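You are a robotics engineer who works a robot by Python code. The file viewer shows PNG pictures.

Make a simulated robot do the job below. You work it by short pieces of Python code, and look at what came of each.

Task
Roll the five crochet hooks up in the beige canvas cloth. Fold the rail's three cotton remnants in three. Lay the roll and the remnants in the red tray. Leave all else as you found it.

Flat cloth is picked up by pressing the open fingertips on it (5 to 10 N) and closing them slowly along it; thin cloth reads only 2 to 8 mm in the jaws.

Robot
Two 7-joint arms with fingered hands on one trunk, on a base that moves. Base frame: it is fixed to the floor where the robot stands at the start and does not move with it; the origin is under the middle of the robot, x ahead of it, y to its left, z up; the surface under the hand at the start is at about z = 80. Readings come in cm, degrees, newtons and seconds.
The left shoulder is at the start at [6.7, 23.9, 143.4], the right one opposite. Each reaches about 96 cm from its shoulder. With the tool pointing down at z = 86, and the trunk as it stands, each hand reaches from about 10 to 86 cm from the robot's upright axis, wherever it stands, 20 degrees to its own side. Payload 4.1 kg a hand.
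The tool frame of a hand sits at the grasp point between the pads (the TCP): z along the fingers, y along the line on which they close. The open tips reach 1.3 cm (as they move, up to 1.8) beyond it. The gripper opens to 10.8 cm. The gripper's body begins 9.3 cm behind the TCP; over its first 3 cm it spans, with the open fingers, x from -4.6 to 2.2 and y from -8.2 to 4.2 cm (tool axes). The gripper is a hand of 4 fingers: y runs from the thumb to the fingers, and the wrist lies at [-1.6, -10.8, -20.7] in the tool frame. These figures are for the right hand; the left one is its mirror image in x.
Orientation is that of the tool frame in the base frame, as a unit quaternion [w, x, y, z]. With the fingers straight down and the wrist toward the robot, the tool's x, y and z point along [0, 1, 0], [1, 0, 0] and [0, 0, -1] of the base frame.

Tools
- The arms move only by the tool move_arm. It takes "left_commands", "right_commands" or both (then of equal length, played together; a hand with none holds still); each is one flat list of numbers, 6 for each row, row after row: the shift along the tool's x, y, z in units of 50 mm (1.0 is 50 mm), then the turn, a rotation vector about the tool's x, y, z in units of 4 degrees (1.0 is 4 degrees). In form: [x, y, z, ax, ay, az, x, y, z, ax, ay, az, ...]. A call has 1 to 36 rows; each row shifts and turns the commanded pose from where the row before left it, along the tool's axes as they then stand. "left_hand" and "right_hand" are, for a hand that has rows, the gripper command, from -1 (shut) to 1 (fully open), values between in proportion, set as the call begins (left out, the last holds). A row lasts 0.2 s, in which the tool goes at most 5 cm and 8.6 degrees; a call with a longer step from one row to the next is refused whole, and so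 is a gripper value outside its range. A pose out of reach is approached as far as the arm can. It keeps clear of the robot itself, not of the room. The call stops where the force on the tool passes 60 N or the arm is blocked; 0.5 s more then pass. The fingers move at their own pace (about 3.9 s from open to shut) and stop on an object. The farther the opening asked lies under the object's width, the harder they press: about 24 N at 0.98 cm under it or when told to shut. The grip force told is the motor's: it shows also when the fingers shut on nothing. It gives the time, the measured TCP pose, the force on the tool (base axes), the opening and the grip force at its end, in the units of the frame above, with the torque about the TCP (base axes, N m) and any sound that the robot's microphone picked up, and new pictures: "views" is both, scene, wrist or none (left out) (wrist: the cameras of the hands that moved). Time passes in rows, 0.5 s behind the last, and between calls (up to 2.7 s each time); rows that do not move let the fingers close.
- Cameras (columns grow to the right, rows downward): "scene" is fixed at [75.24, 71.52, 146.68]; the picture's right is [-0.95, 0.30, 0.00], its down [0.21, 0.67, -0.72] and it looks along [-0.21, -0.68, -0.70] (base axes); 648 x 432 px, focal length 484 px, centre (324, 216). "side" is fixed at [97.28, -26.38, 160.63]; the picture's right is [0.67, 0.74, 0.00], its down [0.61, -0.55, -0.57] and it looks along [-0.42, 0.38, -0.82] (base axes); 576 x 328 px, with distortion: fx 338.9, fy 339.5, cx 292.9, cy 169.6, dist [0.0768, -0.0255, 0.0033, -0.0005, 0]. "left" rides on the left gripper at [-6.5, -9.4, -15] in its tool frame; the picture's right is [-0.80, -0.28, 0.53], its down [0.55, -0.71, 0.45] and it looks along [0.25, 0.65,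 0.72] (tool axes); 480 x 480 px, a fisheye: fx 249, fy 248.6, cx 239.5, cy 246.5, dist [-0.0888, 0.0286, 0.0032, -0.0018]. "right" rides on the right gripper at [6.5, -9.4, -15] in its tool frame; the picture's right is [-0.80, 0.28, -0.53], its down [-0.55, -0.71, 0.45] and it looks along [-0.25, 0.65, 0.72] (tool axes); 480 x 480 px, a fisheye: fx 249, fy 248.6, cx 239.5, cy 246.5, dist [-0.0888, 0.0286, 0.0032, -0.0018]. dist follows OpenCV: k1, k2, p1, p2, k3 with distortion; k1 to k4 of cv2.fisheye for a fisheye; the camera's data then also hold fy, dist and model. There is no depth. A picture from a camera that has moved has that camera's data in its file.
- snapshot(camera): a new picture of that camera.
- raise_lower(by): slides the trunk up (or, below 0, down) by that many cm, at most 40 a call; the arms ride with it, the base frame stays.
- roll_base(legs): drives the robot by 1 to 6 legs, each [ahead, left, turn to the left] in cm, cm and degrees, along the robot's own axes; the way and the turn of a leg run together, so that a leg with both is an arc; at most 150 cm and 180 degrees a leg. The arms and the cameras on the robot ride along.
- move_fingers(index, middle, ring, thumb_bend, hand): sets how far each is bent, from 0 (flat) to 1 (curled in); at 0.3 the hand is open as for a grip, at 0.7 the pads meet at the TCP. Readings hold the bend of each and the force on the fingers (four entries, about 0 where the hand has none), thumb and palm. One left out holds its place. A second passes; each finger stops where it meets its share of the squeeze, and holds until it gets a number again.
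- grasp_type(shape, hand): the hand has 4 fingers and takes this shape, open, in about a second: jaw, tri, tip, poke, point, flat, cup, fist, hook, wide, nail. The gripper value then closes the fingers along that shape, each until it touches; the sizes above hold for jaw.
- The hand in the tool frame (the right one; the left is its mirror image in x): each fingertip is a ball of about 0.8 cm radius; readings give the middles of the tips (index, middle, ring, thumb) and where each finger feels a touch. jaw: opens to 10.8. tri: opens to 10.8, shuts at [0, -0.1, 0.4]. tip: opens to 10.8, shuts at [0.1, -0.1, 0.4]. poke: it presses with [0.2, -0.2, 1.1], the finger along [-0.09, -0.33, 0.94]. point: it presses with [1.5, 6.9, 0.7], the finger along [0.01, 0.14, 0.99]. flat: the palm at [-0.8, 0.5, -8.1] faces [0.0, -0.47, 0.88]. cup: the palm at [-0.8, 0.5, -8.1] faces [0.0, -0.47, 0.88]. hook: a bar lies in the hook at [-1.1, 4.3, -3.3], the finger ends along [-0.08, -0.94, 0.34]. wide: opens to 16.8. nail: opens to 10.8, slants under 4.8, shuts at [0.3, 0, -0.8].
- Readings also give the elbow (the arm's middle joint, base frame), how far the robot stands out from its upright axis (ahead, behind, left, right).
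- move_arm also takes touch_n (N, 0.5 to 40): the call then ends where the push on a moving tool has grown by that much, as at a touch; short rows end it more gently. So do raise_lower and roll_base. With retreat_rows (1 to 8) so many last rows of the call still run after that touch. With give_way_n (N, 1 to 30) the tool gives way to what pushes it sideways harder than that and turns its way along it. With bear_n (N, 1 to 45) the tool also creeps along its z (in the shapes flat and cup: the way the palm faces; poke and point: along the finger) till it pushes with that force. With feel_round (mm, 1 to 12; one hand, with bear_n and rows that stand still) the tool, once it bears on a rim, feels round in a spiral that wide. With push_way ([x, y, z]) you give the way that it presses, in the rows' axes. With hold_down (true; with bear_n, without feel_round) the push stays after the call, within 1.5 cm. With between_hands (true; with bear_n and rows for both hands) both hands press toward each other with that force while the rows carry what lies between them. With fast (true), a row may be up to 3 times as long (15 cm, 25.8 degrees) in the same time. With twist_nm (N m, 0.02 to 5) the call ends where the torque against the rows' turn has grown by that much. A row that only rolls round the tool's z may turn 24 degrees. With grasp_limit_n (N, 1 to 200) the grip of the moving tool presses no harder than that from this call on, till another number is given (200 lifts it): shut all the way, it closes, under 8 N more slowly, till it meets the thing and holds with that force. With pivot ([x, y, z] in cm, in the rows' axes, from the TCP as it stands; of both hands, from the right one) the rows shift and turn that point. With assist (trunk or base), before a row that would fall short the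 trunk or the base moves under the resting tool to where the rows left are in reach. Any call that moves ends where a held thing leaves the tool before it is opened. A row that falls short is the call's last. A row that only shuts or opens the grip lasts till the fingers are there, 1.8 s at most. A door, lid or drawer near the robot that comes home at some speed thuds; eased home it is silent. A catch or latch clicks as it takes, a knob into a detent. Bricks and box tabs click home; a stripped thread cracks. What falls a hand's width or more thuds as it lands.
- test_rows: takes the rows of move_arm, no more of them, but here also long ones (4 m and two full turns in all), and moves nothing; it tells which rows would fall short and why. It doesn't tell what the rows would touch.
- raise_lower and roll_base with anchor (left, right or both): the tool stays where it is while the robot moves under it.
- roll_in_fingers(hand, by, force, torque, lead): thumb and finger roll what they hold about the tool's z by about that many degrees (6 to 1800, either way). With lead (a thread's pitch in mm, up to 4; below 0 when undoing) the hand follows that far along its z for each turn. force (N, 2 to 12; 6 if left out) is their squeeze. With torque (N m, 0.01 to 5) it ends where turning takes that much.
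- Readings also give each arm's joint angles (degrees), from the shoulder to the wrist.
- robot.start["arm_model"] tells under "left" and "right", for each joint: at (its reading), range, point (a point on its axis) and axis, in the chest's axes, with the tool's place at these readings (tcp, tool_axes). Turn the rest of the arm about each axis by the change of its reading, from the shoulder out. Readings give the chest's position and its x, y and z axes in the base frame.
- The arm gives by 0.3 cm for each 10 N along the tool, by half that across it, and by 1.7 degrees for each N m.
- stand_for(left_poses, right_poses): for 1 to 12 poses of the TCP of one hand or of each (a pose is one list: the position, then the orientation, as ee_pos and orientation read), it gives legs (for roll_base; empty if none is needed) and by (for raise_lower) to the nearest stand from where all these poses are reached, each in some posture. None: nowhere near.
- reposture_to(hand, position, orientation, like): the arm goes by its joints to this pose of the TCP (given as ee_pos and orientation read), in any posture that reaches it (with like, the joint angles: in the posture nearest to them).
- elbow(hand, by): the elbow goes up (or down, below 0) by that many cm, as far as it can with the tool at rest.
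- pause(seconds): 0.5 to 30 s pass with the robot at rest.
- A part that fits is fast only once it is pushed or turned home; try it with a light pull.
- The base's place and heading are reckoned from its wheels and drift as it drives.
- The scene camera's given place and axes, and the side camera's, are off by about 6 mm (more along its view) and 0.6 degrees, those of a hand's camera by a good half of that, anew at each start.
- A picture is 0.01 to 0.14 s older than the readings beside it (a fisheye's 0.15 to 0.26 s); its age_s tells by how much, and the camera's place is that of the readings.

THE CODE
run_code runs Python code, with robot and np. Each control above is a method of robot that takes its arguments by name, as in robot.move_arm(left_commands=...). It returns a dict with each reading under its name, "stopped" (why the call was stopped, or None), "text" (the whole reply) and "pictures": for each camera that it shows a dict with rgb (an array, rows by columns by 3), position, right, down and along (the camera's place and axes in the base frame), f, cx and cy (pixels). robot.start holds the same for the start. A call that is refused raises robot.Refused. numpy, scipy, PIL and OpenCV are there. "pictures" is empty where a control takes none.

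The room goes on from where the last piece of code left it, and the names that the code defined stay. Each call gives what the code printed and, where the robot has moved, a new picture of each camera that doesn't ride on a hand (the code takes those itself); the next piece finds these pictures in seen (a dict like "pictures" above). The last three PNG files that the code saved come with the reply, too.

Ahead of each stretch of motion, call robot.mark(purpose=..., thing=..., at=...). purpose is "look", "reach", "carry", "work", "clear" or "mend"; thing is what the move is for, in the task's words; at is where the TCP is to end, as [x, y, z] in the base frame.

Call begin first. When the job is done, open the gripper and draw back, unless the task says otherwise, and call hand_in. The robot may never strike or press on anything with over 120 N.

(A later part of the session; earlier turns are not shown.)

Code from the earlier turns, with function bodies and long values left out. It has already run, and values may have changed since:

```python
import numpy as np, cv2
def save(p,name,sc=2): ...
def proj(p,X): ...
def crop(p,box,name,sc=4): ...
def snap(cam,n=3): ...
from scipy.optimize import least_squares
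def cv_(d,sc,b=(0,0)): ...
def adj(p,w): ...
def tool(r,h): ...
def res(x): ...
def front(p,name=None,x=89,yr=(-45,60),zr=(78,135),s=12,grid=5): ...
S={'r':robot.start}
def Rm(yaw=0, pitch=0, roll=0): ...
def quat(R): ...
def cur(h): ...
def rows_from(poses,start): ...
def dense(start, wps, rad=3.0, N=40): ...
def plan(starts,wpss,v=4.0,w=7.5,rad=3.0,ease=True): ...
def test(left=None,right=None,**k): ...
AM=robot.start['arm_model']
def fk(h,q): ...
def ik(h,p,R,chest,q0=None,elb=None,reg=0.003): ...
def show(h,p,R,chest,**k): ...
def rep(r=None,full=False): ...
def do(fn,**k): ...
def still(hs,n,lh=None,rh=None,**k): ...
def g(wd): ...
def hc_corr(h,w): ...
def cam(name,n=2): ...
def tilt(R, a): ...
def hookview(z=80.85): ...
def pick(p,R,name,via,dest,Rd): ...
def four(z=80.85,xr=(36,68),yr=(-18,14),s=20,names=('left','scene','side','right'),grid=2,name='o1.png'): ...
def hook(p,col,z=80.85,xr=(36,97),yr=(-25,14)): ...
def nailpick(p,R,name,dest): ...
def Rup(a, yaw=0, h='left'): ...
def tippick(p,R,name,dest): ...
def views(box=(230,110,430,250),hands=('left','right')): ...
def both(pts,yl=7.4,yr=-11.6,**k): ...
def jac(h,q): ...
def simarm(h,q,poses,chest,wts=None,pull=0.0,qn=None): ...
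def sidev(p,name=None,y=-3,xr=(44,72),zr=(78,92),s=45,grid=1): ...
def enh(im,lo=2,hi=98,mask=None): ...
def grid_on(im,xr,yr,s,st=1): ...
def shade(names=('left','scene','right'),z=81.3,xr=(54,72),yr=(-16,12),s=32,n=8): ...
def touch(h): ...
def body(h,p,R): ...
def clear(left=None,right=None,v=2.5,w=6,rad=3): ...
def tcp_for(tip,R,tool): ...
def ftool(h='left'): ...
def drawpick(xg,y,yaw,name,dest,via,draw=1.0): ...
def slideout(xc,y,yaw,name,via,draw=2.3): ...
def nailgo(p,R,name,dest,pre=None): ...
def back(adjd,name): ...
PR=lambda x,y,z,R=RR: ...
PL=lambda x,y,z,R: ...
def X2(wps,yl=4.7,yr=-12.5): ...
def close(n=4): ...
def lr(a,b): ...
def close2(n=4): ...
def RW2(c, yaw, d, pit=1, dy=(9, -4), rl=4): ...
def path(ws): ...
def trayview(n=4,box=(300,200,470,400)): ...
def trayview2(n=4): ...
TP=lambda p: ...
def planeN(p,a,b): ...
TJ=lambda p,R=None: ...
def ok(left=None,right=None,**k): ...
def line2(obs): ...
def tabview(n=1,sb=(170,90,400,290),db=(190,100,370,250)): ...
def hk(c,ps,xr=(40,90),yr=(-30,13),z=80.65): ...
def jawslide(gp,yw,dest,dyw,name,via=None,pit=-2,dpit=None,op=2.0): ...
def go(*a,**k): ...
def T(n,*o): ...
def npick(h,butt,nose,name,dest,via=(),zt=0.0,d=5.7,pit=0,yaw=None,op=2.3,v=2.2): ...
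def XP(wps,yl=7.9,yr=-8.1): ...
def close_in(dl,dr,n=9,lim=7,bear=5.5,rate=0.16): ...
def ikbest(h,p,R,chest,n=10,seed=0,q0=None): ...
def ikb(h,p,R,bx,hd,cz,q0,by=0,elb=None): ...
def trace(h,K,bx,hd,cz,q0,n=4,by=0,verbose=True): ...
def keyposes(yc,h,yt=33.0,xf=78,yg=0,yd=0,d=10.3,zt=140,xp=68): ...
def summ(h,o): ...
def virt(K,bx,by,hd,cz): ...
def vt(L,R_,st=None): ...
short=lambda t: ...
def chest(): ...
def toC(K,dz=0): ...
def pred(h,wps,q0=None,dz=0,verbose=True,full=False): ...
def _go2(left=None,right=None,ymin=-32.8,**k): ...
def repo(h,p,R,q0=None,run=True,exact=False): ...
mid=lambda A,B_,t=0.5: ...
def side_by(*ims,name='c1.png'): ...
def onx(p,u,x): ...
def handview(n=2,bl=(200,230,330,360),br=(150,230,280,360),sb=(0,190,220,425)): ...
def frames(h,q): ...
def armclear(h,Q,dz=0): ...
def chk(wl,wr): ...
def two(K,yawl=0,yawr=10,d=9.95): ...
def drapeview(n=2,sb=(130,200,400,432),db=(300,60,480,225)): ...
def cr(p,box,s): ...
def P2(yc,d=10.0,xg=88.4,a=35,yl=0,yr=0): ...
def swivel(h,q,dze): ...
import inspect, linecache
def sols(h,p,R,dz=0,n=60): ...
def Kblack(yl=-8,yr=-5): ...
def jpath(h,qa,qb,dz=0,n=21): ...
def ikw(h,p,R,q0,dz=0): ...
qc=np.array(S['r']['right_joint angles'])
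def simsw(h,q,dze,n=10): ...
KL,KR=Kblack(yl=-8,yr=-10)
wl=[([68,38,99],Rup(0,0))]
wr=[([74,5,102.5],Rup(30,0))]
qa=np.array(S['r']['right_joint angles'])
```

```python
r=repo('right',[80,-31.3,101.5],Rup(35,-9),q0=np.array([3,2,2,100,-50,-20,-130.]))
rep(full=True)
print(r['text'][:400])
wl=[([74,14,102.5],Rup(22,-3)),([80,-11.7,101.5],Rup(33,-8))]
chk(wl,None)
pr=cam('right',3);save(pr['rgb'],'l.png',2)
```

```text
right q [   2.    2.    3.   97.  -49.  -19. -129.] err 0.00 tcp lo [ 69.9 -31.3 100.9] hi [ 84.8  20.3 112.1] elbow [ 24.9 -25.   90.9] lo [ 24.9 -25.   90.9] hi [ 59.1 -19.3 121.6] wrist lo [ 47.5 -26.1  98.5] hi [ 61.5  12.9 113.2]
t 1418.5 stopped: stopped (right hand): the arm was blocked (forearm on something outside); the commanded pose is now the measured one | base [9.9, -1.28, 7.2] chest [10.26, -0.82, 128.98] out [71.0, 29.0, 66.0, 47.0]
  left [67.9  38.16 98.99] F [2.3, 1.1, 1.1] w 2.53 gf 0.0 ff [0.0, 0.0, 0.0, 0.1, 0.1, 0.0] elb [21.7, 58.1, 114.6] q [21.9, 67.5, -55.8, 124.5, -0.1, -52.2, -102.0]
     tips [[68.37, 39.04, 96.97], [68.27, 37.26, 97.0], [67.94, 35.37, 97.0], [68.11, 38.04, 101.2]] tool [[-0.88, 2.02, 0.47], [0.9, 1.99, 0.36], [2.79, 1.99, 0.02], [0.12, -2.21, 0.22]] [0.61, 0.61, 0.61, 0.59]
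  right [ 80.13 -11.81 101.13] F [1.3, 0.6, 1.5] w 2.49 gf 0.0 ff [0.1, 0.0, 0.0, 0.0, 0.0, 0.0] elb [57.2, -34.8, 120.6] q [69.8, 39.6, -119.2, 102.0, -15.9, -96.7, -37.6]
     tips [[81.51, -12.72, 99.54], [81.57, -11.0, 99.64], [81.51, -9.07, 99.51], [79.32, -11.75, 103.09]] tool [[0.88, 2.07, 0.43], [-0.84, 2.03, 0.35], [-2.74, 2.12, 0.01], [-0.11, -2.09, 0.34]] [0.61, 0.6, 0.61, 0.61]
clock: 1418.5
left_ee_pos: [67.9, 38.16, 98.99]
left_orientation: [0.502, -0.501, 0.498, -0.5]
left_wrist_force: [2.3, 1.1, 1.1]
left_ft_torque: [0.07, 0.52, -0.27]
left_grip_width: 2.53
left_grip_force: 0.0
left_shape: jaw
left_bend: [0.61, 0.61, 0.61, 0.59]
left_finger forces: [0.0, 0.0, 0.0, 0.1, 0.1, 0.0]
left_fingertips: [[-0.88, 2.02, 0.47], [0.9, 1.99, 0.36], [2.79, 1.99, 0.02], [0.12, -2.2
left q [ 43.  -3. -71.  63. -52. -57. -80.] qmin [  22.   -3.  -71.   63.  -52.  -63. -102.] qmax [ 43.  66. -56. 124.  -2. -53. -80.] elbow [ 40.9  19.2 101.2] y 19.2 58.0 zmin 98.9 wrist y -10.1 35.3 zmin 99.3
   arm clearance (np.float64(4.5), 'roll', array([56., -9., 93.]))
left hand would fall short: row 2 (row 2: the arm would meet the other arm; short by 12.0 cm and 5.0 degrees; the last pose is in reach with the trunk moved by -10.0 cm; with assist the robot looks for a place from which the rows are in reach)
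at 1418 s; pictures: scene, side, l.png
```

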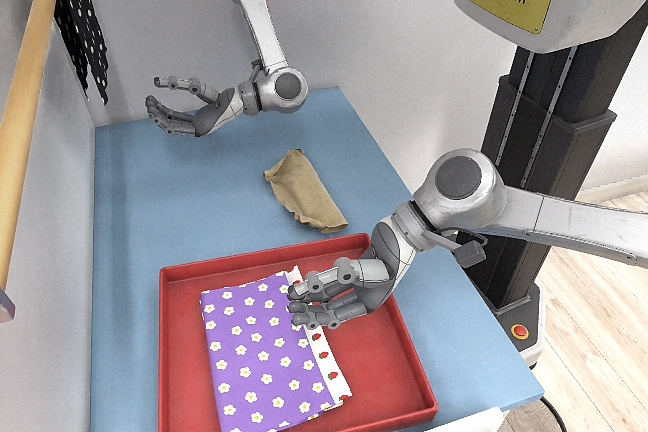

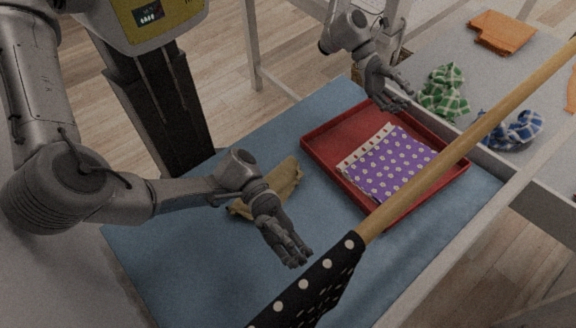

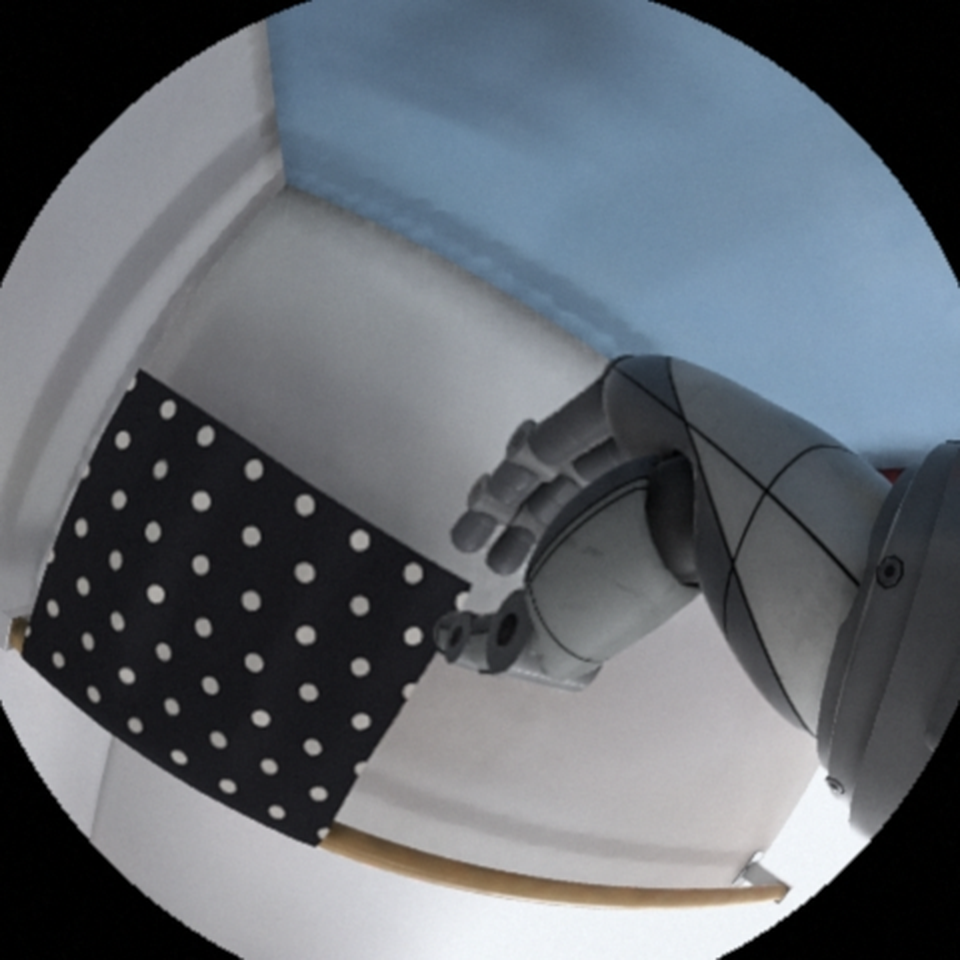

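```python
print(r['text'])
print(pred('right',[([80.13,-11.81,101.13],Rup(32,-4))],q0=qa))
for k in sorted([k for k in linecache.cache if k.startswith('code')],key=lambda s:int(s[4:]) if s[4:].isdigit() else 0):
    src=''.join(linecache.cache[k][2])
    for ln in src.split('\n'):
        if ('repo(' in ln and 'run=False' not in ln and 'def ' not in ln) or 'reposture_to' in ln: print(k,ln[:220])
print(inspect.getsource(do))
```

```text
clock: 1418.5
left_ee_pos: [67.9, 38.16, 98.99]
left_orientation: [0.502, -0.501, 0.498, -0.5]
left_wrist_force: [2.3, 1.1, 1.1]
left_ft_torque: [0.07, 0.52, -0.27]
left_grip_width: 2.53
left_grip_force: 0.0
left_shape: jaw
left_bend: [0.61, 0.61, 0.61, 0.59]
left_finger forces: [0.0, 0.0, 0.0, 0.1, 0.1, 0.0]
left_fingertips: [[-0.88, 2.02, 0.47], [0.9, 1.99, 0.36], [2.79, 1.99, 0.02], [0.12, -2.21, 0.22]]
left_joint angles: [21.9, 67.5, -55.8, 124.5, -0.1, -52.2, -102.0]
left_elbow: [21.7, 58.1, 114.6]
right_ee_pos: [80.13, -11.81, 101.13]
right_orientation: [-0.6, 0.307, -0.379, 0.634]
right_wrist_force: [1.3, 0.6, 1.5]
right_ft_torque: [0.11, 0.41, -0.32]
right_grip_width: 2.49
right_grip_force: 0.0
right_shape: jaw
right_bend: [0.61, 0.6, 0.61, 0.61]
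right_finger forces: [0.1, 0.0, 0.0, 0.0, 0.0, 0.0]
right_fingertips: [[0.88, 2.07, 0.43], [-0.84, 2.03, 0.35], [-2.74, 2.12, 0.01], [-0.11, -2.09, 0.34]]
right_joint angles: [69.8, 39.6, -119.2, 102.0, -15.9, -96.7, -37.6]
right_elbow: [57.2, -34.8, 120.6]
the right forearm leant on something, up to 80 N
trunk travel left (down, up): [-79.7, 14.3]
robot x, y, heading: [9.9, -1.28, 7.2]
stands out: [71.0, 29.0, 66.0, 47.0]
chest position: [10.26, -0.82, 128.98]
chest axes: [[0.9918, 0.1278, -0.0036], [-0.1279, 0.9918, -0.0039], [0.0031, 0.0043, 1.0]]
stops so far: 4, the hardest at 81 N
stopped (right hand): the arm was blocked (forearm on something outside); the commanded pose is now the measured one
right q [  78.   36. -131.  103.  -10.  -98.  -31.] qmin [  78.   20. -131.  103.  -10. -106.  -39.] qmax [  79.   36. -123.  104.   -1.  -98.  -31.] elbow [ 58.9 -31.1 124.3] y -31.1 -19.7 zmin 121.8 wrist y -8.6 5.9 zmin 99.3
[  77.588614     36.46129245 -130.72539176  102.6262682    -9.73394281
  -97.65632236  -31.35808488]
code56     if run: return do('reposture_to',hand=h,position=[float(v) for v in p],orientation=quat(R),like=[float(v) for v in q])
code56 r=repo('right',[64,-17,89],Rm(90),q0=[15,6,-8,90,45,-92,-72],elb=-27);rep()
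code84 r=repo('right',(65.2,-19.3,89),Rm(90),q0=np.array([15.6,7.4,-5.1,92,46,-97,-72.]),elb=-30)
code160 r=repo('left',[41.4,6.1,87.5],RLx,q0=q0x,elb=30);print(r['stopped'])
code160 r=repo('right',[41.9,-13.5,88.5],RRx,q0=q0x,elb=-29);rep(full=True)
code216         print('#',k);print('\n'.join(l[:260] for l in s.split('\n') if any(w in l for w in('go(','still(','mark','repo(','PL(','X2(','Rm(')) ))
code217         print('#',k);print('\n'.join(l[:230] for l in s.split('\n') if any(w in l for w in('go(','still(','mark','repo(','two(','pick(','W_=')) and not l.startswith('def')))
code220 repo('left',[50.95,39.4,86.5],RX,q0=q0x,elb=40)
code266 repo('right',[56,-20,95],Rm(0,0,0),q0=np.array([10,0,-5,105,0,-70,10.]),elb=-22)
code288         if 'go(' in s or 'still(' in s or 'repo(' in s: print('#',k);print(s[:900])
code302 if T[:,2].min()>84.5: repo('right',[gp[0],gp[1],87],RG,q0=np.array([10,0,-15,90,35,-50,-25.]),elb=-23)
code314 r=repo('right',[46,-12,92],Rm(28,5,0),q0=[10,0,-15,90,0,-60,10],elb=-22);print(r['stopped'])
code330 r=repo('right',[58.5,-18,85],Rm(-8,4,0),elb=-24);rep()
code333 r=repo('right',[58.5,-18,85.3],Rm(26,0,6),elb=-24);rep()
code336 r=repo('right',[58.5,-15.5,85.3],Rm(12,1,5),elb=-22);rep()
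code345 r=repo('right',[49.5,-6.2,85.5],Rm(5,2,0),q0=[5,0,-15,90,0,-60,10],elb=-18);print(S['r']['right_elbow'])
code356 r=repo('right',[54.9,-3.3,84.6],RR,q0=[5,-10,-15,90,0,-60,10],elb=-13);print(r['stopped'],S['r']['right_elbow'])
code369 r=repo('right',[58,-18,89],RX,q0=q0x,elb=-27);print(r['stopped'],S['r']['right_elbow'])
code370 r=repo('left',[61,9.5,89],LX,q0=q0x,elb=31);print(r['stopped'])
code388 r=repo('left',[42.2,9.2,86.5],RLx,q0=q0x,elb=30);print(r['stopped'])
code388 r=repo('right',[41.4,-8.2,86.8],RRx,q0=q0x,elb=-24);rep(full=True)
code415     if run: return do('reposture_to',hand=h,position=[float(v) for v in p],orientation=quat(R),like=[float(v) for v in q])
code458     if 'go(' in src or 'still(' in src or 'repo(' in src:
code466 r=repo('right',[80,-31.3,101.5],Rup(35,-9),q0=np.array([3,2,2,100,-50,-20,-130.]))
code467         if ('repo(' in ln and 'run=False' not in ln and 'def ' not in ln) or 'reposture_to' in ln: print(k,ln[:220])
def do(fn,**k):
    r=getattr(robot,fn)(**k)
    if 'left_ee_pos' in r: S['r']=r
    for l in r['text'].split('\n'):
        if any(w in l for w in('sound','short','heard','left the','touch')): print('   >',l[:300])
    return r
at 1418 s; pictures: none, as the robot has not moved
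```

```python
def ikE(h,p,R,q0,ey):
    c,Z=chest();(pc_,Rc),=toC([(p,R)]);rg=np.array(AM[h]['range']);q0=np.array(q0,float)
    def f(q):
        a,B_,pts=fk(h,q);return np.r_[a-pc_,(B_.inv()*Rc).as_rotvec(degrees=True)*0.5,(q-q0)*0.001,0.1*((Z.apply(pts[3])+c)[1]-ey)]
    s=least_squares(f,q0,bounds=(rg[:,0]+2,rg[:,1]-2));return s.x,np.linalg.norm(s.fun[:6]),Z.apply(fk(h,s.x)[2][3])+c
for P_,yaw in(((78,3,102.5),-4),((80,-2,102.5),-12),((82,-4,102),-15)):
    R_=Rup(35,yaw)
    qa=pred('right',[(P_,R_)]);o,E=simsw('right',qa,-29);print('   swivel ymin',E[:,1].min().round(1))
    for ey in(-16,-12,-8):
        q,e,el=ikE('right',P_,R_,(10,-10,-20,93,-70,-40,-120),ey);print(' ',P_,q.round(0),round(e,2),el.round(1))
        Q,E,Wr=pred('right',[([82,-31.5,101.3],Rup(35,-9)),([88.7,-32,103],Rup(35,-9))],q0=q,full=True)
```

```text
right q [  72.   21. -115.   92.   -9. -103.  -46.] qmin [  70.   21. -119.   92.  -15. -103.  -46.] qmax [  72.   38. -115.  102.   -9.  -98.  -38.] elbow [ 58.1 -21.9 117.8] y -33.3 -21.9 zmin 117.8 wrist y -6.8 6.2 zmin 99.5
   swivel ymin -26.4
  (78, 3, 102.5) [ 15.  -6. -32.  80. -79. -49. -99.] 0.0 [ 31.2 -16.   93.1]
right q [ 14.  23. -12.  83. -58. -29. -97.] qmin [   5.   -5.  -32.   82.  -79.  -49. -102.] qmax [ 15.  23. -12.  94. -58. -29. -97.] elbow [ 34.3 -35.7  95.5] y -36.2 -16.7 zmin 91.8 wrist y -26.8 5.1 zmin 98.4
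  (78, 3, 102.5) [  11.  -14.  -23.   80.  -89.  -40. -100.] 0.0 [ 28.  -12.   93.3]
right q [  14.   14.   -2.   83.  -56.  -22. -110.] qmin [   4.  -13.  -22.   81.  -88.  -39. -111.] qmax [  14.   14.   -2.   94.  -56.  -22. -101.] elbow [ 33.6 -30.6  93.8] y -30.7 -12.6 zmin 91.2 wrist y -26.8 5.1 zmin 98.4
  (78, 3, 102.5) [  8. -21. -14.  80. -99. -31. -99.] 0.0 [25.6 -8.3 94.3]
right q [  15.    7.    4.   83.  -51.  -18. -123.] qmin [   5.  -21.  -13.   81.  -98.  -30. -124.] qmax [  15.    7.    4.   94.  -51.  -18. -100.] elbow [ 33.5 -26.6  93.1] y -26.6 -8.7 zmin 91.2 wrist y -26.8 5.1 zmin 98.4
right q [  71.   24. -114.   91.   -5. -105.  -45.] qmin [  70.   24. -118.   91.  -14. -105.  -45.] qmax [  71.   38. -114.  101.   -5.  -98.  -39.] elbow [ 58.1 -24.  117.8] y -33.0 -24.0 zmin 117.8 wrist y -6.4 4.4 zmin 99.5
   swivel ymin -27.8
  (80, -2, 102.5) [ 17.  -6. -27.  79. -81. -53. -98.] 0.0 [ 32.2 -16.   93.4]
right q [ 14.  22. -11.  83. -58. -28. -98.] qmin [   5.   -5.  -27.   80.  -80.  -52. -102.] qmax [ 16.  22. -11.  93. -58. -28. -98.] elbow [ 34.2 -35.3  95.3] y -35.7 -16.8 zmin 92.0 wrist y -26.8 3.2 zmin 98.4
  (80, -2, 102.5) [ 13. -14. -17.  78. -91. -43. -99.] 0.0 [ 29.4 -12.   93.6]
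right q [  14.   13.   -2.   83.  -56.  -22. -111.] qmin [   5.  -13.  -17.   80.  -90.  -42. -111.] qmax [ 14.  13.  -2.  93. -56. -22. -99.] elbow [ 33.6 -30.2  93.7] y -30.3 -12.6 zmin 91.3 wrist y -26.8 3.2 zmin 98.4
  (80, -2, 102.5) [  11.  -21.   -8.   78. -101.  -35.  -97.] 0.0 [27.4 -8.2 94.6]
right q [  15.    7.    5.   83.  -51.  -18. -124.] qmin [   5.  -20.   -7.   80. -100.  -33. -125.] qmax [ 15.   7.   5.  93. -51. -18. -98.] elbow [ 33.5 -26.2  93.1] y -26.2 -8.7 zmin 91.3 wrist y -26.8 3.2 zmin 98.4
right q [  70.   25. -114.   87.   -4. -104.  -45.] qmin [  70.   25. -118.   87.  -14. -104.  -45.] qmax [  70.   38. -114.  101.   -4.  -98.  -39.] elbow [ 58.1 -24.5 117.7] y -33.1 -24.5 zmin 117.7 wrist y -6.5 3.6 zmin 99.0
   swivel ymin -28.0
  (82, -4, 102) [ 19.  -6. -24.  75. -82. -53. -95.] 0.0 [ 33.7 -16.   93.9]
right q [ 14.  22. -11.  83. -58. -28. -99.] qmin [   6.   -5.  -24.   76.  -81.  -52. -101.] qmax [ 18.  22. -11.  92. -58. -28. -96.] elbow [ 34.2 -35.1  95.2] y -35.4 -16.8 zmin 92.1 wrist y -26.8 2.3 zmin 98.4
  (82, -4, 102) [ 16. -13. -14.  75. -92. -44. -96.] 0.0 [ 31.1 -12.   94.1]
right q [  14.   12.   -1.   83.  -55.  -21. -112.] qmin [   5.  -13.  -13.   76.  -91.  -43. -113.] qmax [ 15.  12.  -1.  92. -55. -21. -97.] elbow [ 33.5 -29.8  93.6] y -29.8 -12.6 zmin 91.4 wrist y -26.8 2.3 zmin 98.4
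  (82, -4, 102) [  15.  -21.   -3.   75. -104.  -35.  -94.] 0.0 [29.2 -8.1 95.1]
right q [  15.    6.    6.   84.  -49.  -17. -127.] qmin [   6.  -20.   -2.   76. -103.  -33. -128.] qmax [ 15.   6.   8.  93. -49. -15. -95.] elbow [ 33.5 -25.5  93.1] y -25.5 -8.5 zmin 91.3 wrist y -26.8 2.3 zmin 98.4
at 1418 s; pictures: none, as the robot has not moved
```

```python
robot.mark(purpose='mend',thing='right elbow clear of the wall, for the black dotted cotton remnant',at=[79,1,104])
P_,R_=(79,1.5,104),Rup(33,-6)
qa=pred('right',[(P_,R_)])
q,e,el=ikE('right',P_,R_,(10,-10,-20,93,-70,-40,-120),-11.5);print(q.round(0),e,el.round(1),jpath('right',qa,q)[0])
o,E=simsw('right',qa,-28);print('swivel ymin',E[:,1].min().round(1),armclear('right',o))
go(right=[(P_,R_)],v=2.0,w=5,ymin=-34);rep()
assert S['r']['right_elbow'][1]>-26
r=do('reposture_to',hand='right',position=[float(v) for v in P_],orientation=quat(R_),like=[float(v) for v in q]);rep();print(r['text'].split('right_elbow')[1])
```

```text
right q [  73.   24. -114.   95.   -6. -103.  -47.] qmin [  70.   24. -119.   95.  -15. -103.  -47.] qmax [  73.   38. -114.  102.   -6.  -97.  -38.] elbow [ 58.7 -23.2 119.3] y -33.4 -23.2 zmin 119.3 wrist y -6.8 5.5 zmin 99.9
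[  13.  -14.  -22.   83.  -82.  -42. -108.] 0.0001467591263883967 [ 28.7 -11.5  93.7] {'dev': np.float64(19.6), 'lo': array([ 72.8,   1.5, 103.2]), 'hi': array([ 79. ,  19.2, 112.4]), 'cam_ymin': np.float64(-3.1), 'ac': (np.float64(6.3), 'roll', array([48.,  3., 94.]))}
swivel ymin -27.3 (np.float64(5.9), 'roll', array([48., -4., 94.]))
t 1420.5 stopped: None | base [9.9, -1.28, 7.3] chest [10.32, -1.12, 128.94] out [72.0, 29.0, 65.0, 36.0]
  left [67.9  38.05 99.04] F [1.4, 1.5, 0.6] w 2.53 gf 0.1 ff [0.0, 0.1, 0.0, 0.0, 0.0, 0.0] elb [21.6, 58.2, 114.6] q [21.8, 67.6, -55.7, 124.5, 0.0, -52.0, -102.0]
  right [ 78.95   1.49 103.9 ] F [0.3, -1.0, 0.6] w 2.49 gf 0.1 ff [0.0, 0.0, 0.0, 0.1, 0.1, 0.0] elb [58.6, -23.7, 119.0] q [73.1, 23.4, -113.2, 95.3, -6.1, -103.6, -48.0]
t 1421.5 stopped: None | base [9.9, -1.28, 7.3] chest [10.32, -1.14, 128.92] out [72.0, 29.0, 65.0, 38.0]
  left [67.9  38.06 99.03] F [1.1, 1.5, 0.5] w 2.53 gf 0.0 ff [0.1, 0.0, 0.0, 0.0, 0.1, 0.1] elb [21.6, 58.2, 114.6] q [21.8, 67.7, -55.7, 124.5, 0.0, -51.9, -102.0]
  right [ 78.97   1.58 104.01] F [0.9, 0.3, -0.7] w 2.49 gf 0.0 ff [0.0, 0.0, 0.1, 0.0, 0.1, 0.0] elb [56.1, -26.3, 113.1] q [62.4, 24.5, -99.6, 92.8, -18.5, -100.3, -60.6]
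: [56.1, -26.3, 113.1]
trunk travel left (down, up): [-79.7, 14.3]
robot x, y, heading: [9.9, -1.28, 7.3]
stands out: [72.0, 29.0, 65.0, 38.0]
chest position: [10.32, -1.14, 128.92]
chest axes: [[0.9917, 0.1283, -0.0037], [-0.1283, 0.9917, -0.0013], [0.0035, 0.0018, 1.0]]
stops so far: 4, the hardest at 81 N
at 1421 s; pictures: scene, side
```

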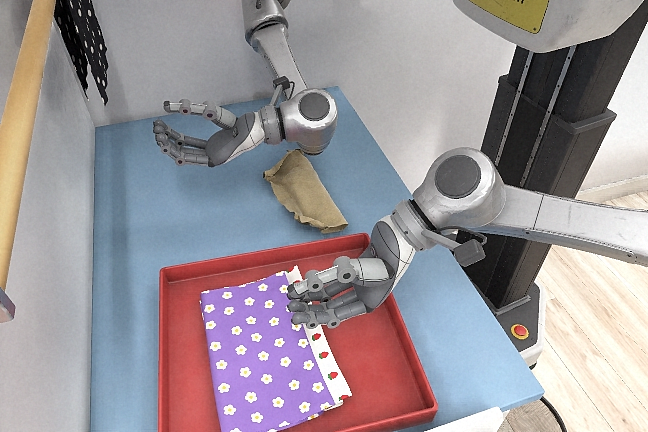

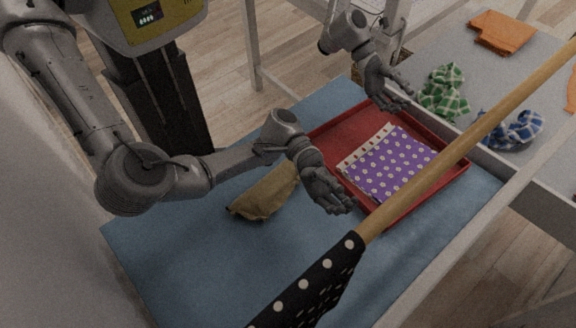

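```python
o,E=simsw('right',S['r']['right_joint angles'],-19.5);print('swivel ymin',E[:,1].min().round(1),E[-1].round(1),armclear('right',o))
r=do('elbow',hand='right',by=-20.0);rep();print(r['text'].split('right_elbow')[1])
```

```text
swivel ymin -27.4 [ 34.9 -18.9  93.7] (np.float64(6.1), 'roll', array([47., -4., 94.]))
t 1423.4 stopped: None | base [9.9, -1.28, 7.3] chest [10.23, -1.09, 129.0] out [72.0, 29.0, 65.0, 30.0]
  left [67.92 38.04 99.03] F [1.8, 1.4, 0.0] w 2.53 gf 0.0 ff [0.1, 0.0, 0.1, 0.0, 0.0, 0.0] elb [21.7, 58.1, 114.6] q [21.9, 67.5, -55.8, 124.3, 0.0, -52.0, -102.1]
  right [ 78.99   1.51 104.04] F [0.3, 1.5, -1.4] w 2.49 gf 0.1 ff [0.0, 0.1, 0.0, 0.0, 0.0, 0.0] elb [33.4, -17.7, 93.5] q [18.4, -3.1, -35.4, 83.8, -70.3, -56.3, -103.9]
: [33.4, -17.7, 93.5]
trunk travel left (down, up): [-79.7, 14.3]
robot x, y, heading: [9.9, -1.28, 7.3]
stands out: [72.0, 29.0, 65.0, 30.0]
chest position: [10.23, -1.09, 129.0]
chest axes: [[0.9918, 0.1281, -0.0031], [-0.1281, 0.9918, -0.0018], [0.0028, 0.0022, 1.0]]
stops so far: 4, the hardest at 81 N
at 1423 s; pictures: scene, side
```

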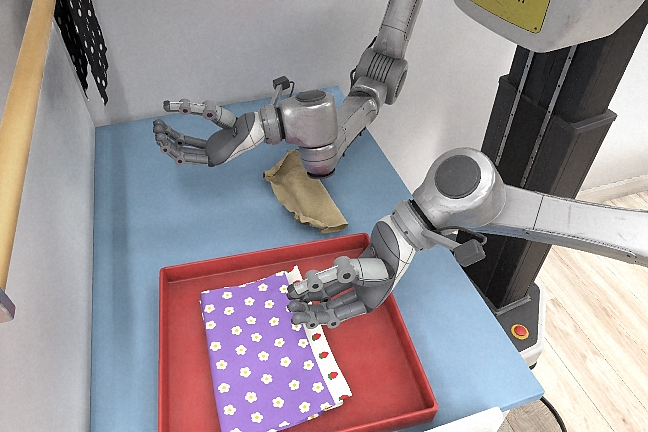

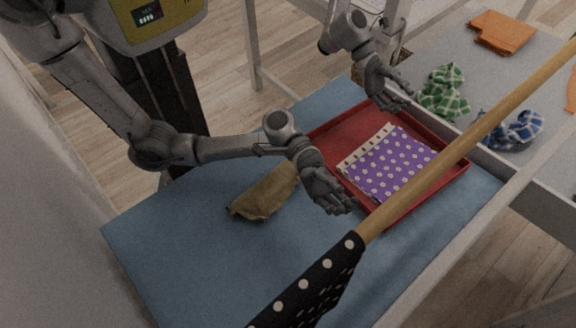

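```python
robot.mark(purpose='reach',thing='black dotted cotton remnant on the rail',at=[88.7,-32.1,103])
P_,R_=(80,-17,102.5),Rup(35,-8)
qc=np.array(S['r']['right_joint angles'])
Q,E,Wr=pred('right',[(P_,R_)],full=True)
q,e,el=ikE('right',P_,R_,(5,-8,-5,95,-60,-25,-120),-17.5);print(q.round(0),e,el.round(1),jpath('right',qc,q)[0])
assert E[:,1].min()>-31.5
r=do('reposture_to',hand='right',position=[float(v) for v in P_],orientation=quat(R_),like=[float(v) for v in q]);rep();print(r['text'].split('right_elbow')[1])
```

```text
right q [  10.   14.  -27.   94.  -64.  -46. -100.] qmin [  10.   -2.  -35.   85.  -70.  -56. -104.] qmax [  18.   14.  -27.   94.  -64.  -46. -100.] elbow [ 30.4 -30.4  92.6] y -30.4 -18.3 zmin 92.4 wrist y -12.2 4.4 zmin 99.5
[   5.   -8.   -5.   94.  -71.  -24. -117.] 0.0001287530671623387 [ 25.5 -17.5  91.6] {'dev': np.float64(1.5), 'lo': array([ 78.8, -17. , 102.5]), 'hi': array([ 80.9,   1.5, 104.2]), 'cam_ymin': np.float64(-21.0), 'ac': (np.float64(4.3), 'roll', array([ 49., -11.,  92.]))}
t 1424.6 stopped: None | base [9.9, -1.28, 7.3] chest [10.23, -1.14, 128.94] out [71.0, 29.0, 65.0, 39.0]
  left [67.9  38.12 99.01] F [2.1, 0.7, -1.1] w 2.53 gf 0.0 ff [0.1, 0.0, 0.1, 0.0, 0.1, 0.0] elb [21.6, 58.2, 114.6] q [21.9, 67.6, -55.7, 124.3, 0.1, -51.8, -102.0]
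  right [ 79.98 -16.99 102.57] F [-0.3, 0.3, 0.2] w 2.49 gf 0.1 ff [0.0, 0.1, 0.0, 0.0, 0.0, 0.0] elb [30.0, -30.4, 92.4] q [9.3, 13.7, -26.4, 95.3, -64.1, -46.0, -101.4]
: [30.0, -30.4, 92.4]
trunk travel left (down, up): [-79.7, 14.3]
robot x, y, heading: [9.9, -1.28, 7.3]
stands out: [71.0, 29.0, 65.0, 39.0]
chest position: [10.23, -1.14, 128.94]
chest axes: [[0.9917, 0.1284, -0.003], [-0.1284, 0.9917, -0.0014], [0.0028, 0.0018, 1.0]]
stops so far: 4, the hardest at 81 N
at 1425 s; pictures: scene, side
```

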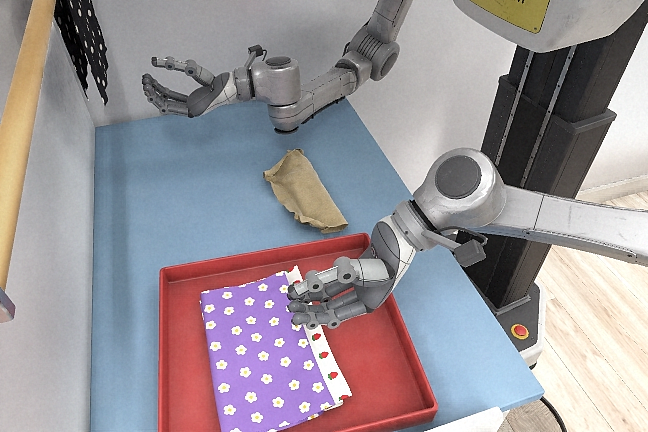

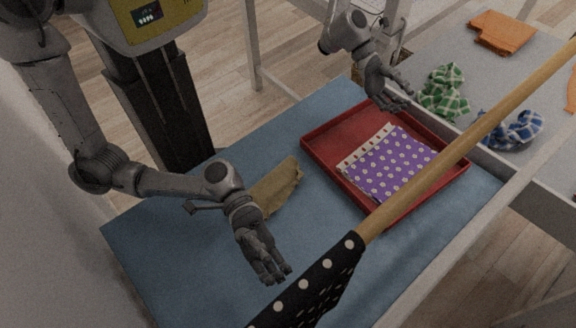

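```python
qc=np.array(S['r']['right_joint angles'])
for ey in(-24,-22,-20,-18):
    q,e,el=ikE('right',P_,R_,(5,-8,-5,95,-60,-25,-120),ey);print(ey,q.round(0),el.round(2))
q,e,el=ikE('right',P_,R_,(5,-8,-5,95,-60,-25,-120),-22.5)
for yr in(-9,-16):
    A=[([82,-30.5,101.3],Rup(35,yr)),([86.3,-32,100.7],Rup(35,yr)),([88.7,-32,100.7],Rup(35,yr)),([88.7,-32,103],Rup(35,yr))]
    B_=[([84.5,-29.5,105],Rup(35,yr)),([80,-24,112],Rup(35,yr*.7)),([77,-16,126],Rup(35,yr*.4)),([74.5,-8,142],Rup(35,0)),([72.5,0,157],Rup(35,0))]
    q1=pred('right',A,q0=q);Q,E,Wr=pred('right',B_,q0=q1,full=True);print('   ',armclear('right',Q))
```

```text
-24 [   6.    3.  -16.   94.  -69.  -35. -109.] [ 27.33 -23.99  91.28]
-22 [   6.   -0.  -12.   94.  -70.  -32. -111.] [ 26.64 -22.    91.21]
-20 [   5.   -4.   -9.   94.  -71.  -28. -114.] [ 26.06 -20.    91.27]
-18 [   5.   -7.   -6.   94.  -71.  -25. -117.] [ 25.58 -18.    91.46]
right q [  14.   15.   -4.   83.  -56.  -23. -108.] qmin [   5.    1.  -13.   81.  -68.  -32. -111.] qmax [  14.   15.   -1.   94.  -56.  -19. -104.] elbow [ 33.7 -31.3  93.8] y -31.3 -23.2 zmin 91.2 wrist y -26.8 -13.4 zmin 97.7
right q [  78.    1.  -19.  111.  -26. -110. -153.] qmin [   9.    1.  -24.   86.  -55. -110. -153.] qmax [  78.   17.   -5.  128.  -26.  -25. -110.] elbow [ 56.6  -8.5 122.9] y -32.7 -8.5 zmin 93.0 wrist y -26.2 1.6 zmin 100.5
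    (np.float64(-0.2), 'wall', array([ 31., -35.,  94.]))
right q [  16.   10.   -1.   81.  -64.  -28. -106.] qmin [   6.    1.  -12.   79.  -70.  -32. -110.] qmax [  16.   10.   -1.   94.  -64.  -27. -100.] elbow [ 34.5 -28.2  93.6] y -28.3 -23.0 zmin 91.2 wrist y -24.1 -13.1 zmin 97.7
right q [  78.   -5.  -15.  110.  -31. -106. -159.] qmin [  10.   -5.  -20.   83.  -63. -106. -160.] qmax [  78.   10.   -2.  127.  -31.  -30. -108.] elbow [ 54.9  -5.6 121.8] y -28.0 -5.6 zmin 92.2 wrist y -23.5 1.6 zmin 100.5
    (np.float64(4.2), 'wall', array([ 34., -31.,  94.]))
at 1425 s; pictures: none, as the robot has not moved
```

```python
r=do('elbow',hand='right',by=-3.0);rep()
wl=[([74,14,102.5],Rup(22,-3)),([81.5,-11.5,101.5],Rup(33,-8))]
wr=[([81,-24,102],Rup(35,-11)),([82,-30.5,101.3],Rup(35,-14))]
chk(wl,wr)
pred('right',wr+[([86.3,-32,100.7],Rup(35,-14)),([88.7,-32,100.7],Rup(35,-14)),([88.7,-32,103],Rup(35,-14)),([84.5,-29.5,105],Rup(35,-14)),([80,-24,112],Rup(35,-11)),([77,-16,126],Rup(35,-6))])
```

```text
t 1425.3 stopped: None | base [9.9, -1.28, 7.3] chest [10.19, -1.11, 128.99] out [71.0, 29.0, 65.0, 35.0]
  left [67.88 38.11 99.02] F [1.5, 1.9, -0.5] w 2.53 gf 0.1 ff [0.1, 0.0, 0.0, 0.1, 0.0, 0.1] elb [21.6, 58.1, 114.6] q [21.8, 67.6, -55.7, 124.2, 0.0, -51.8, -102.0]
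  right [ 79.96 -16.87 102.59] F [-0.9, -0.9, -1.0] w 2.49 gf 0.2 ff [0.0, 0.1, 0.1, 0.0, 0.0, 0.0] elb [28.5, -27.4, 91.7] q [7.6, 8.4, -21.3, 94.8, -66.6, -40.8, -104.9]
left q [ 45.  -3. -70.  61. -52. -54. -79.] qmin [  22.   -3.  -70.   61.  -52.  -63. -102.] qmax [ 45.  66. -56. 124.  -2. -53. -79.] elbow [ 41.4  18.8 101.8] y 18.8 57.8 zmin 99.1 wrist y -9.9 35.3 zmin 99.3
   arm clearance (np.float64(4.5), 'roll', array([58., -8., 93.]))
right q [  6.  17. -12.  91. -64. -36. -99.] qmin [   6.    9.  -21.   91.  -66.  -40. -105.] qmax [  7.  17. -12.  95. -64. -36. -99.] elbow [ 28.7 -33.3  92.8] y -33.3 -27.7 zmin 91.8 wrist y -23.3 -13.0 zmin 98.3
   arm clearance (np.float64(-0.9), 'wall', array([ 30., -36.,  94.]))
every row is in reach
right q [  26.   13.  -24.  124.  -36.  -75. -140.] qmin [   7.    9.  -24.   79.  -66.  -75. -140.] qmax [ 26.  18. -10. 124. -36. -31. -94.] elbow [ 40.5 -27.2  96.5] y -33.4 -27.2 zmin 91.8 wrist y -24.8 -12.0 zmin 97.7
at 1425 s; pictures: scene, side
```

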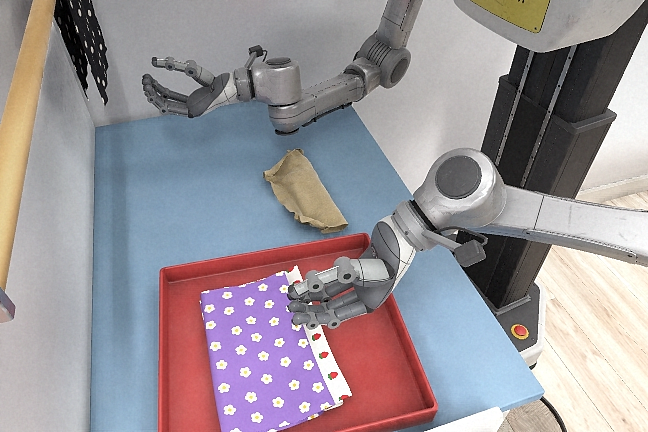

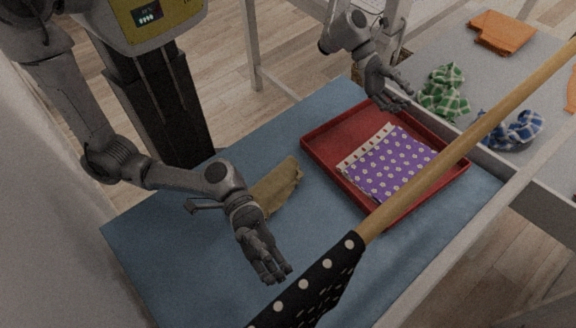

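```python
for yr in(-18,-22,-26):
    wr=[([82,-23,102],Rup(35,yr*0.8)),([84,-30,101],Rup(35,yr))]
    Q,E,Wr=pred('right',wr+[([86.5,-31.7,100.7],Rup(35,yr)),([88.7,-31.7,100.7],Rup(35,yr)),([88.7,-31.7,103],Rup(35,yr)),([84.5,-28.5,105],Rup(35,yr)),([80,-22,112],Rup(35,yr*.8)),([77,-14,126],Rup(35,yr*.4))],full=True);print('   ',armclear('right',Q))
sd=cam('side',6);q=dict(sd);q['rgb']=np.clip((sd['rgb']/255.)**0.7*300,0,255).astype(np.uint8)
Sx=cam('scene',3)
P,A=frames('right',np.array(S['r']['right_joint angles']));c,Z=chest();P=Z.apply(P)+c;A=Z.apply(A);print(P[3],A[3])
for s in(-9,-6,-3,0,3,6,9): print(s,(P[3]+s*A[3]).round(1),proj(sd,P[3]+s*A[3]).round(1),proj(Sx,P[3]+s*A[3]).round(1))
side_by(cr(q,(50,110,170,230),7),cr(Sx,(330,10,450,130),7),name='d1.png')
```

```text
right q [  26.    6.  -23.  122.  -41.  -74. -143.] qmin [   8.    6.  -23.   78.  -68.  -74. -143.] qmax [ 26.  16. -10. 122. -41. -36. -92.] elbow [ 39.8 -22.8  95.9] y -31.9 -22.8 zmin 91.8 wrist y -23.0 -9.5 zmin 97.7
    (np.float64(0.5), 'wall', array([ 35., -35.,  95.]))
right q [  26.    3.  -22.  121.  -43.  -72. -145.] qmin [   8.    3.  -22.   77.  -70.  -72. -145.] qmax [ 26.  15.  -9. 121. -43. -40. -92.] elbow [ 39.3 -20.8  95.7] y -30.5 -20.8 zmin 91.8 wrist y -21.5 -8.9 zmin 97.7
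    (np.float64(1.8), 'wall', array([ 36., -33.,  95.]))
right q [  26.    0.  -21.  120.  -46.  -71. -146.] qmin [   8.    0.  -21.   75.  -72.  -71. -146.] qmax [ 26.  13.  -9. 120. -46. -42. -92.] elbow [ 38.7 -19.   95.6] y -29.2 -19.0 zmin 91.8 wrist y -20.1 -8.2 zmin 97.7
    (np.float64(3.2), 'wall', array([ 37., -32.,  95.]))
[ 28.51920463 -27.18482352  91.73300527] [ 0.49203299 -0.85076552  0.18480708]
-9 [ 24.1 -19.5  90.1] [132.9 136.7] [414.2  78.9]
-6 [ 25.6 -22.1  90.6] [125.5 143.5] [404.   72.5]
-3 [ 27.  -24.6  91.2] [117.7 150.7] [394.   66.2]
0 [ 28.5 -27.2  91.7] [109.5 158.2] [384.2  60. ]
3 [ 30.  -29.7  92.3] [100.9 166.1] [374.5  54. ]
6 [ 31.5 -32.3  92.8] [ 91.7 174.4] [365.  48.]
9 [ 32.9 -34.8  93.4] [ 82.1 183.2] [355.7  42.1]
at 1425 s; pictures: t.png, d1.png
```

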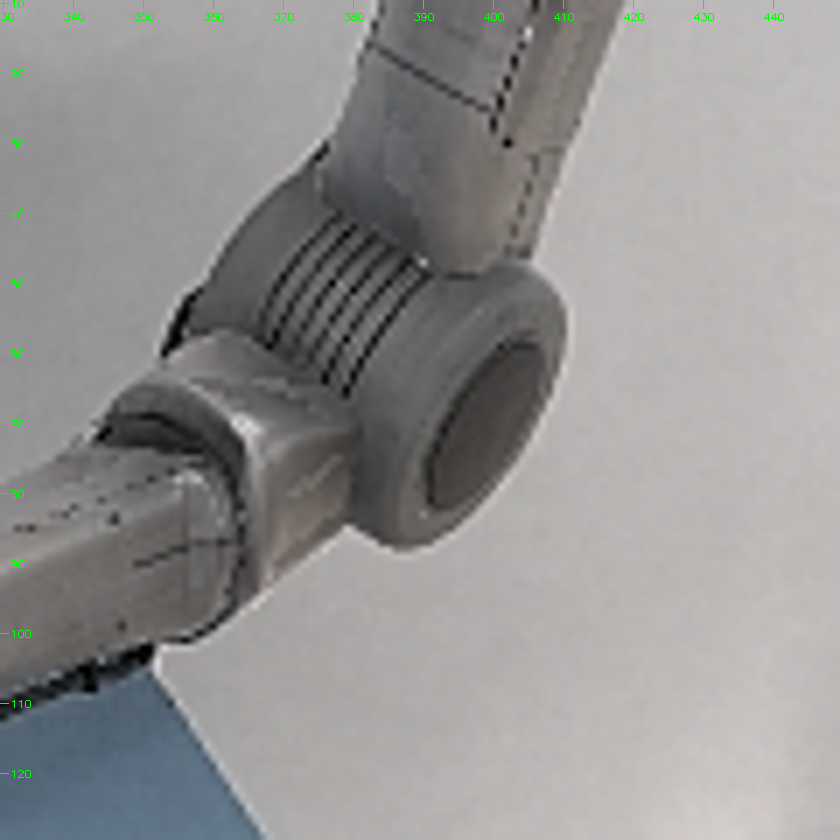

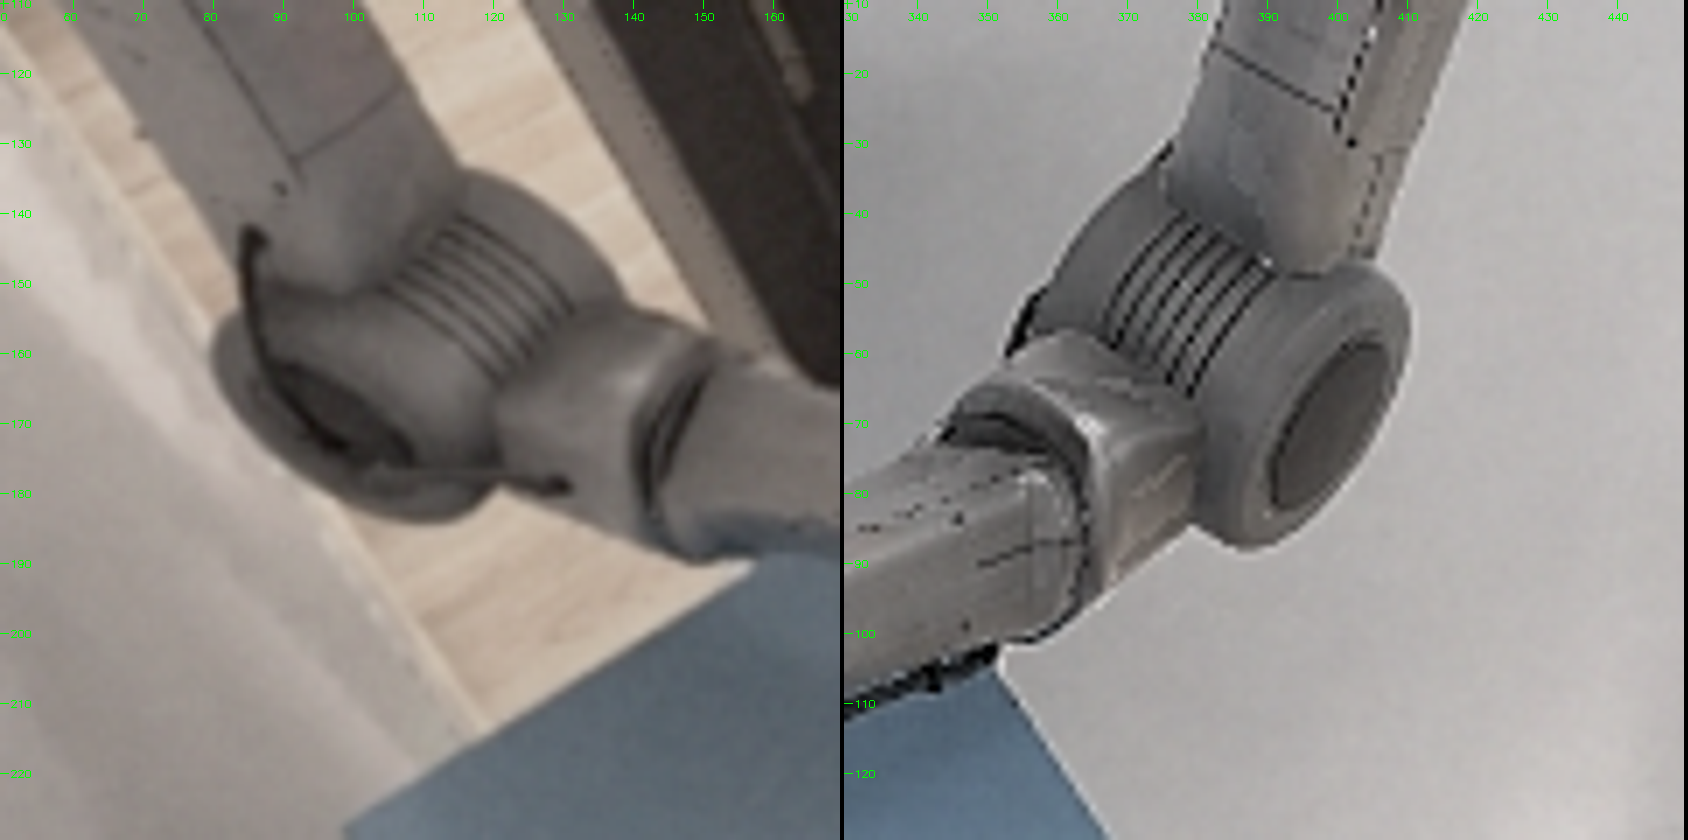

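```python
wl=[([74,14,102.5],Rup(22,-3)),([83,-11.5,101.3],Rup(33,-8))]
wr=[([81.5,-22,102],Rup(35,-15)),([83.5,-30,101],Rup(35,-20))]
chk(wl,wr)
go(left=wl,right=wr,v=2.6,w=6,rad=6,ymin=-31.6);rep(full=True)
pl=cam('left',3);pr=cam('right',3);Sx=cam('scene',3);save(np.hstack([pl['rgb'],pr['rgb']]),'l.png',2)
crop(Sx,(30,0,210,150),'d1.png',6)
```

```text
left q [ 46.  -4. -70.  57. -52. -53. -76.] qmin [  22.   -4.  -70.   57.  -52.  -63. -102.] qmax [ 46.  66. -56. 124.  -2. -53. -76.] elbow [ 42.1  18.1 102.6] y 18.1 57.8 zmin 99.3 wrist y -9.9 35.3 zmin 99.1
   arm clearance (np.float64(4.4), 'roll', array([60., -8., 93.]))
right q [ 10.  14. -12.  86. -68. -41. -97.] qmin [   8.    9.  -20.   86.  -68.  -42. -104.] qmax [ 10.  14. -12.  94. -67. -41. -97.] elbow [ 31.  -30.6  92.9] y -30.6 -27.3 zmin 91.8 wrist y -20.6 -12.5 zmin 98.0
   arm clearance (np.float64(1.7), 'wall', array([ 32., -33.,  94.]))
every row is in reach
t 1431.0 stopped: None | base [9.9, -1.28, 7.3] chest [10.36, -1.48, 128.97] out [74.0, 29.0, 31.0, 42.0]
  left [ 82.83 -11.63 101.27] F [3.1, 0.9, -1.5] w 2.53 gf 0.1 ff [0.1, 0.0, 0.0, 0.0, 0.1, 0.0] elb [42.3, 18.7, 102.7] q [46.6, -2.3, -71.6, 59.2, -50.9, -54.1, -76.5]
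     tips [[84.44, -10.97, 99.84], [84.07, -12.71, 99.79], [83.52, -14.54, 99.6], [81.8, -11.61, 103.24]] tool [[-0.88, 2.02, 0.47], [0.9, 1.99, 0.36], [2.79, 1.99, 0.02], [0.12, -2.21, 0.22]] [0.61, 0.61, 0.61, 0.59]
  right [ 83.59 -30.13 100.93] F [1.4, -1.2, -0.8] w 2.49 gf 0.0 ff [0.0, 0.0, 0.0, 0.0, 0.1, 0.0] elb [31.6, -33.4, 93.5] q [10.6, 18.0, -16.6, 87.0, -65.6, -45.1, -94.1]
     tips [[84.75, -31.48, 99.49], [85.24, -29.83, 99.47], [85.67, -27.97, 99.2], [82.75, -29.71, 102.83]] tool [[0.88, 2.07, 0.43], [-0.84, 2.03, 0.35], [-2.74, 2.12, 0.01], [-0.11, -2.09, 0.34]] [0.61, 0.6, 0.61, 0.61]
at 1431 s; pictures: scene, side, l.png, d1.png
```

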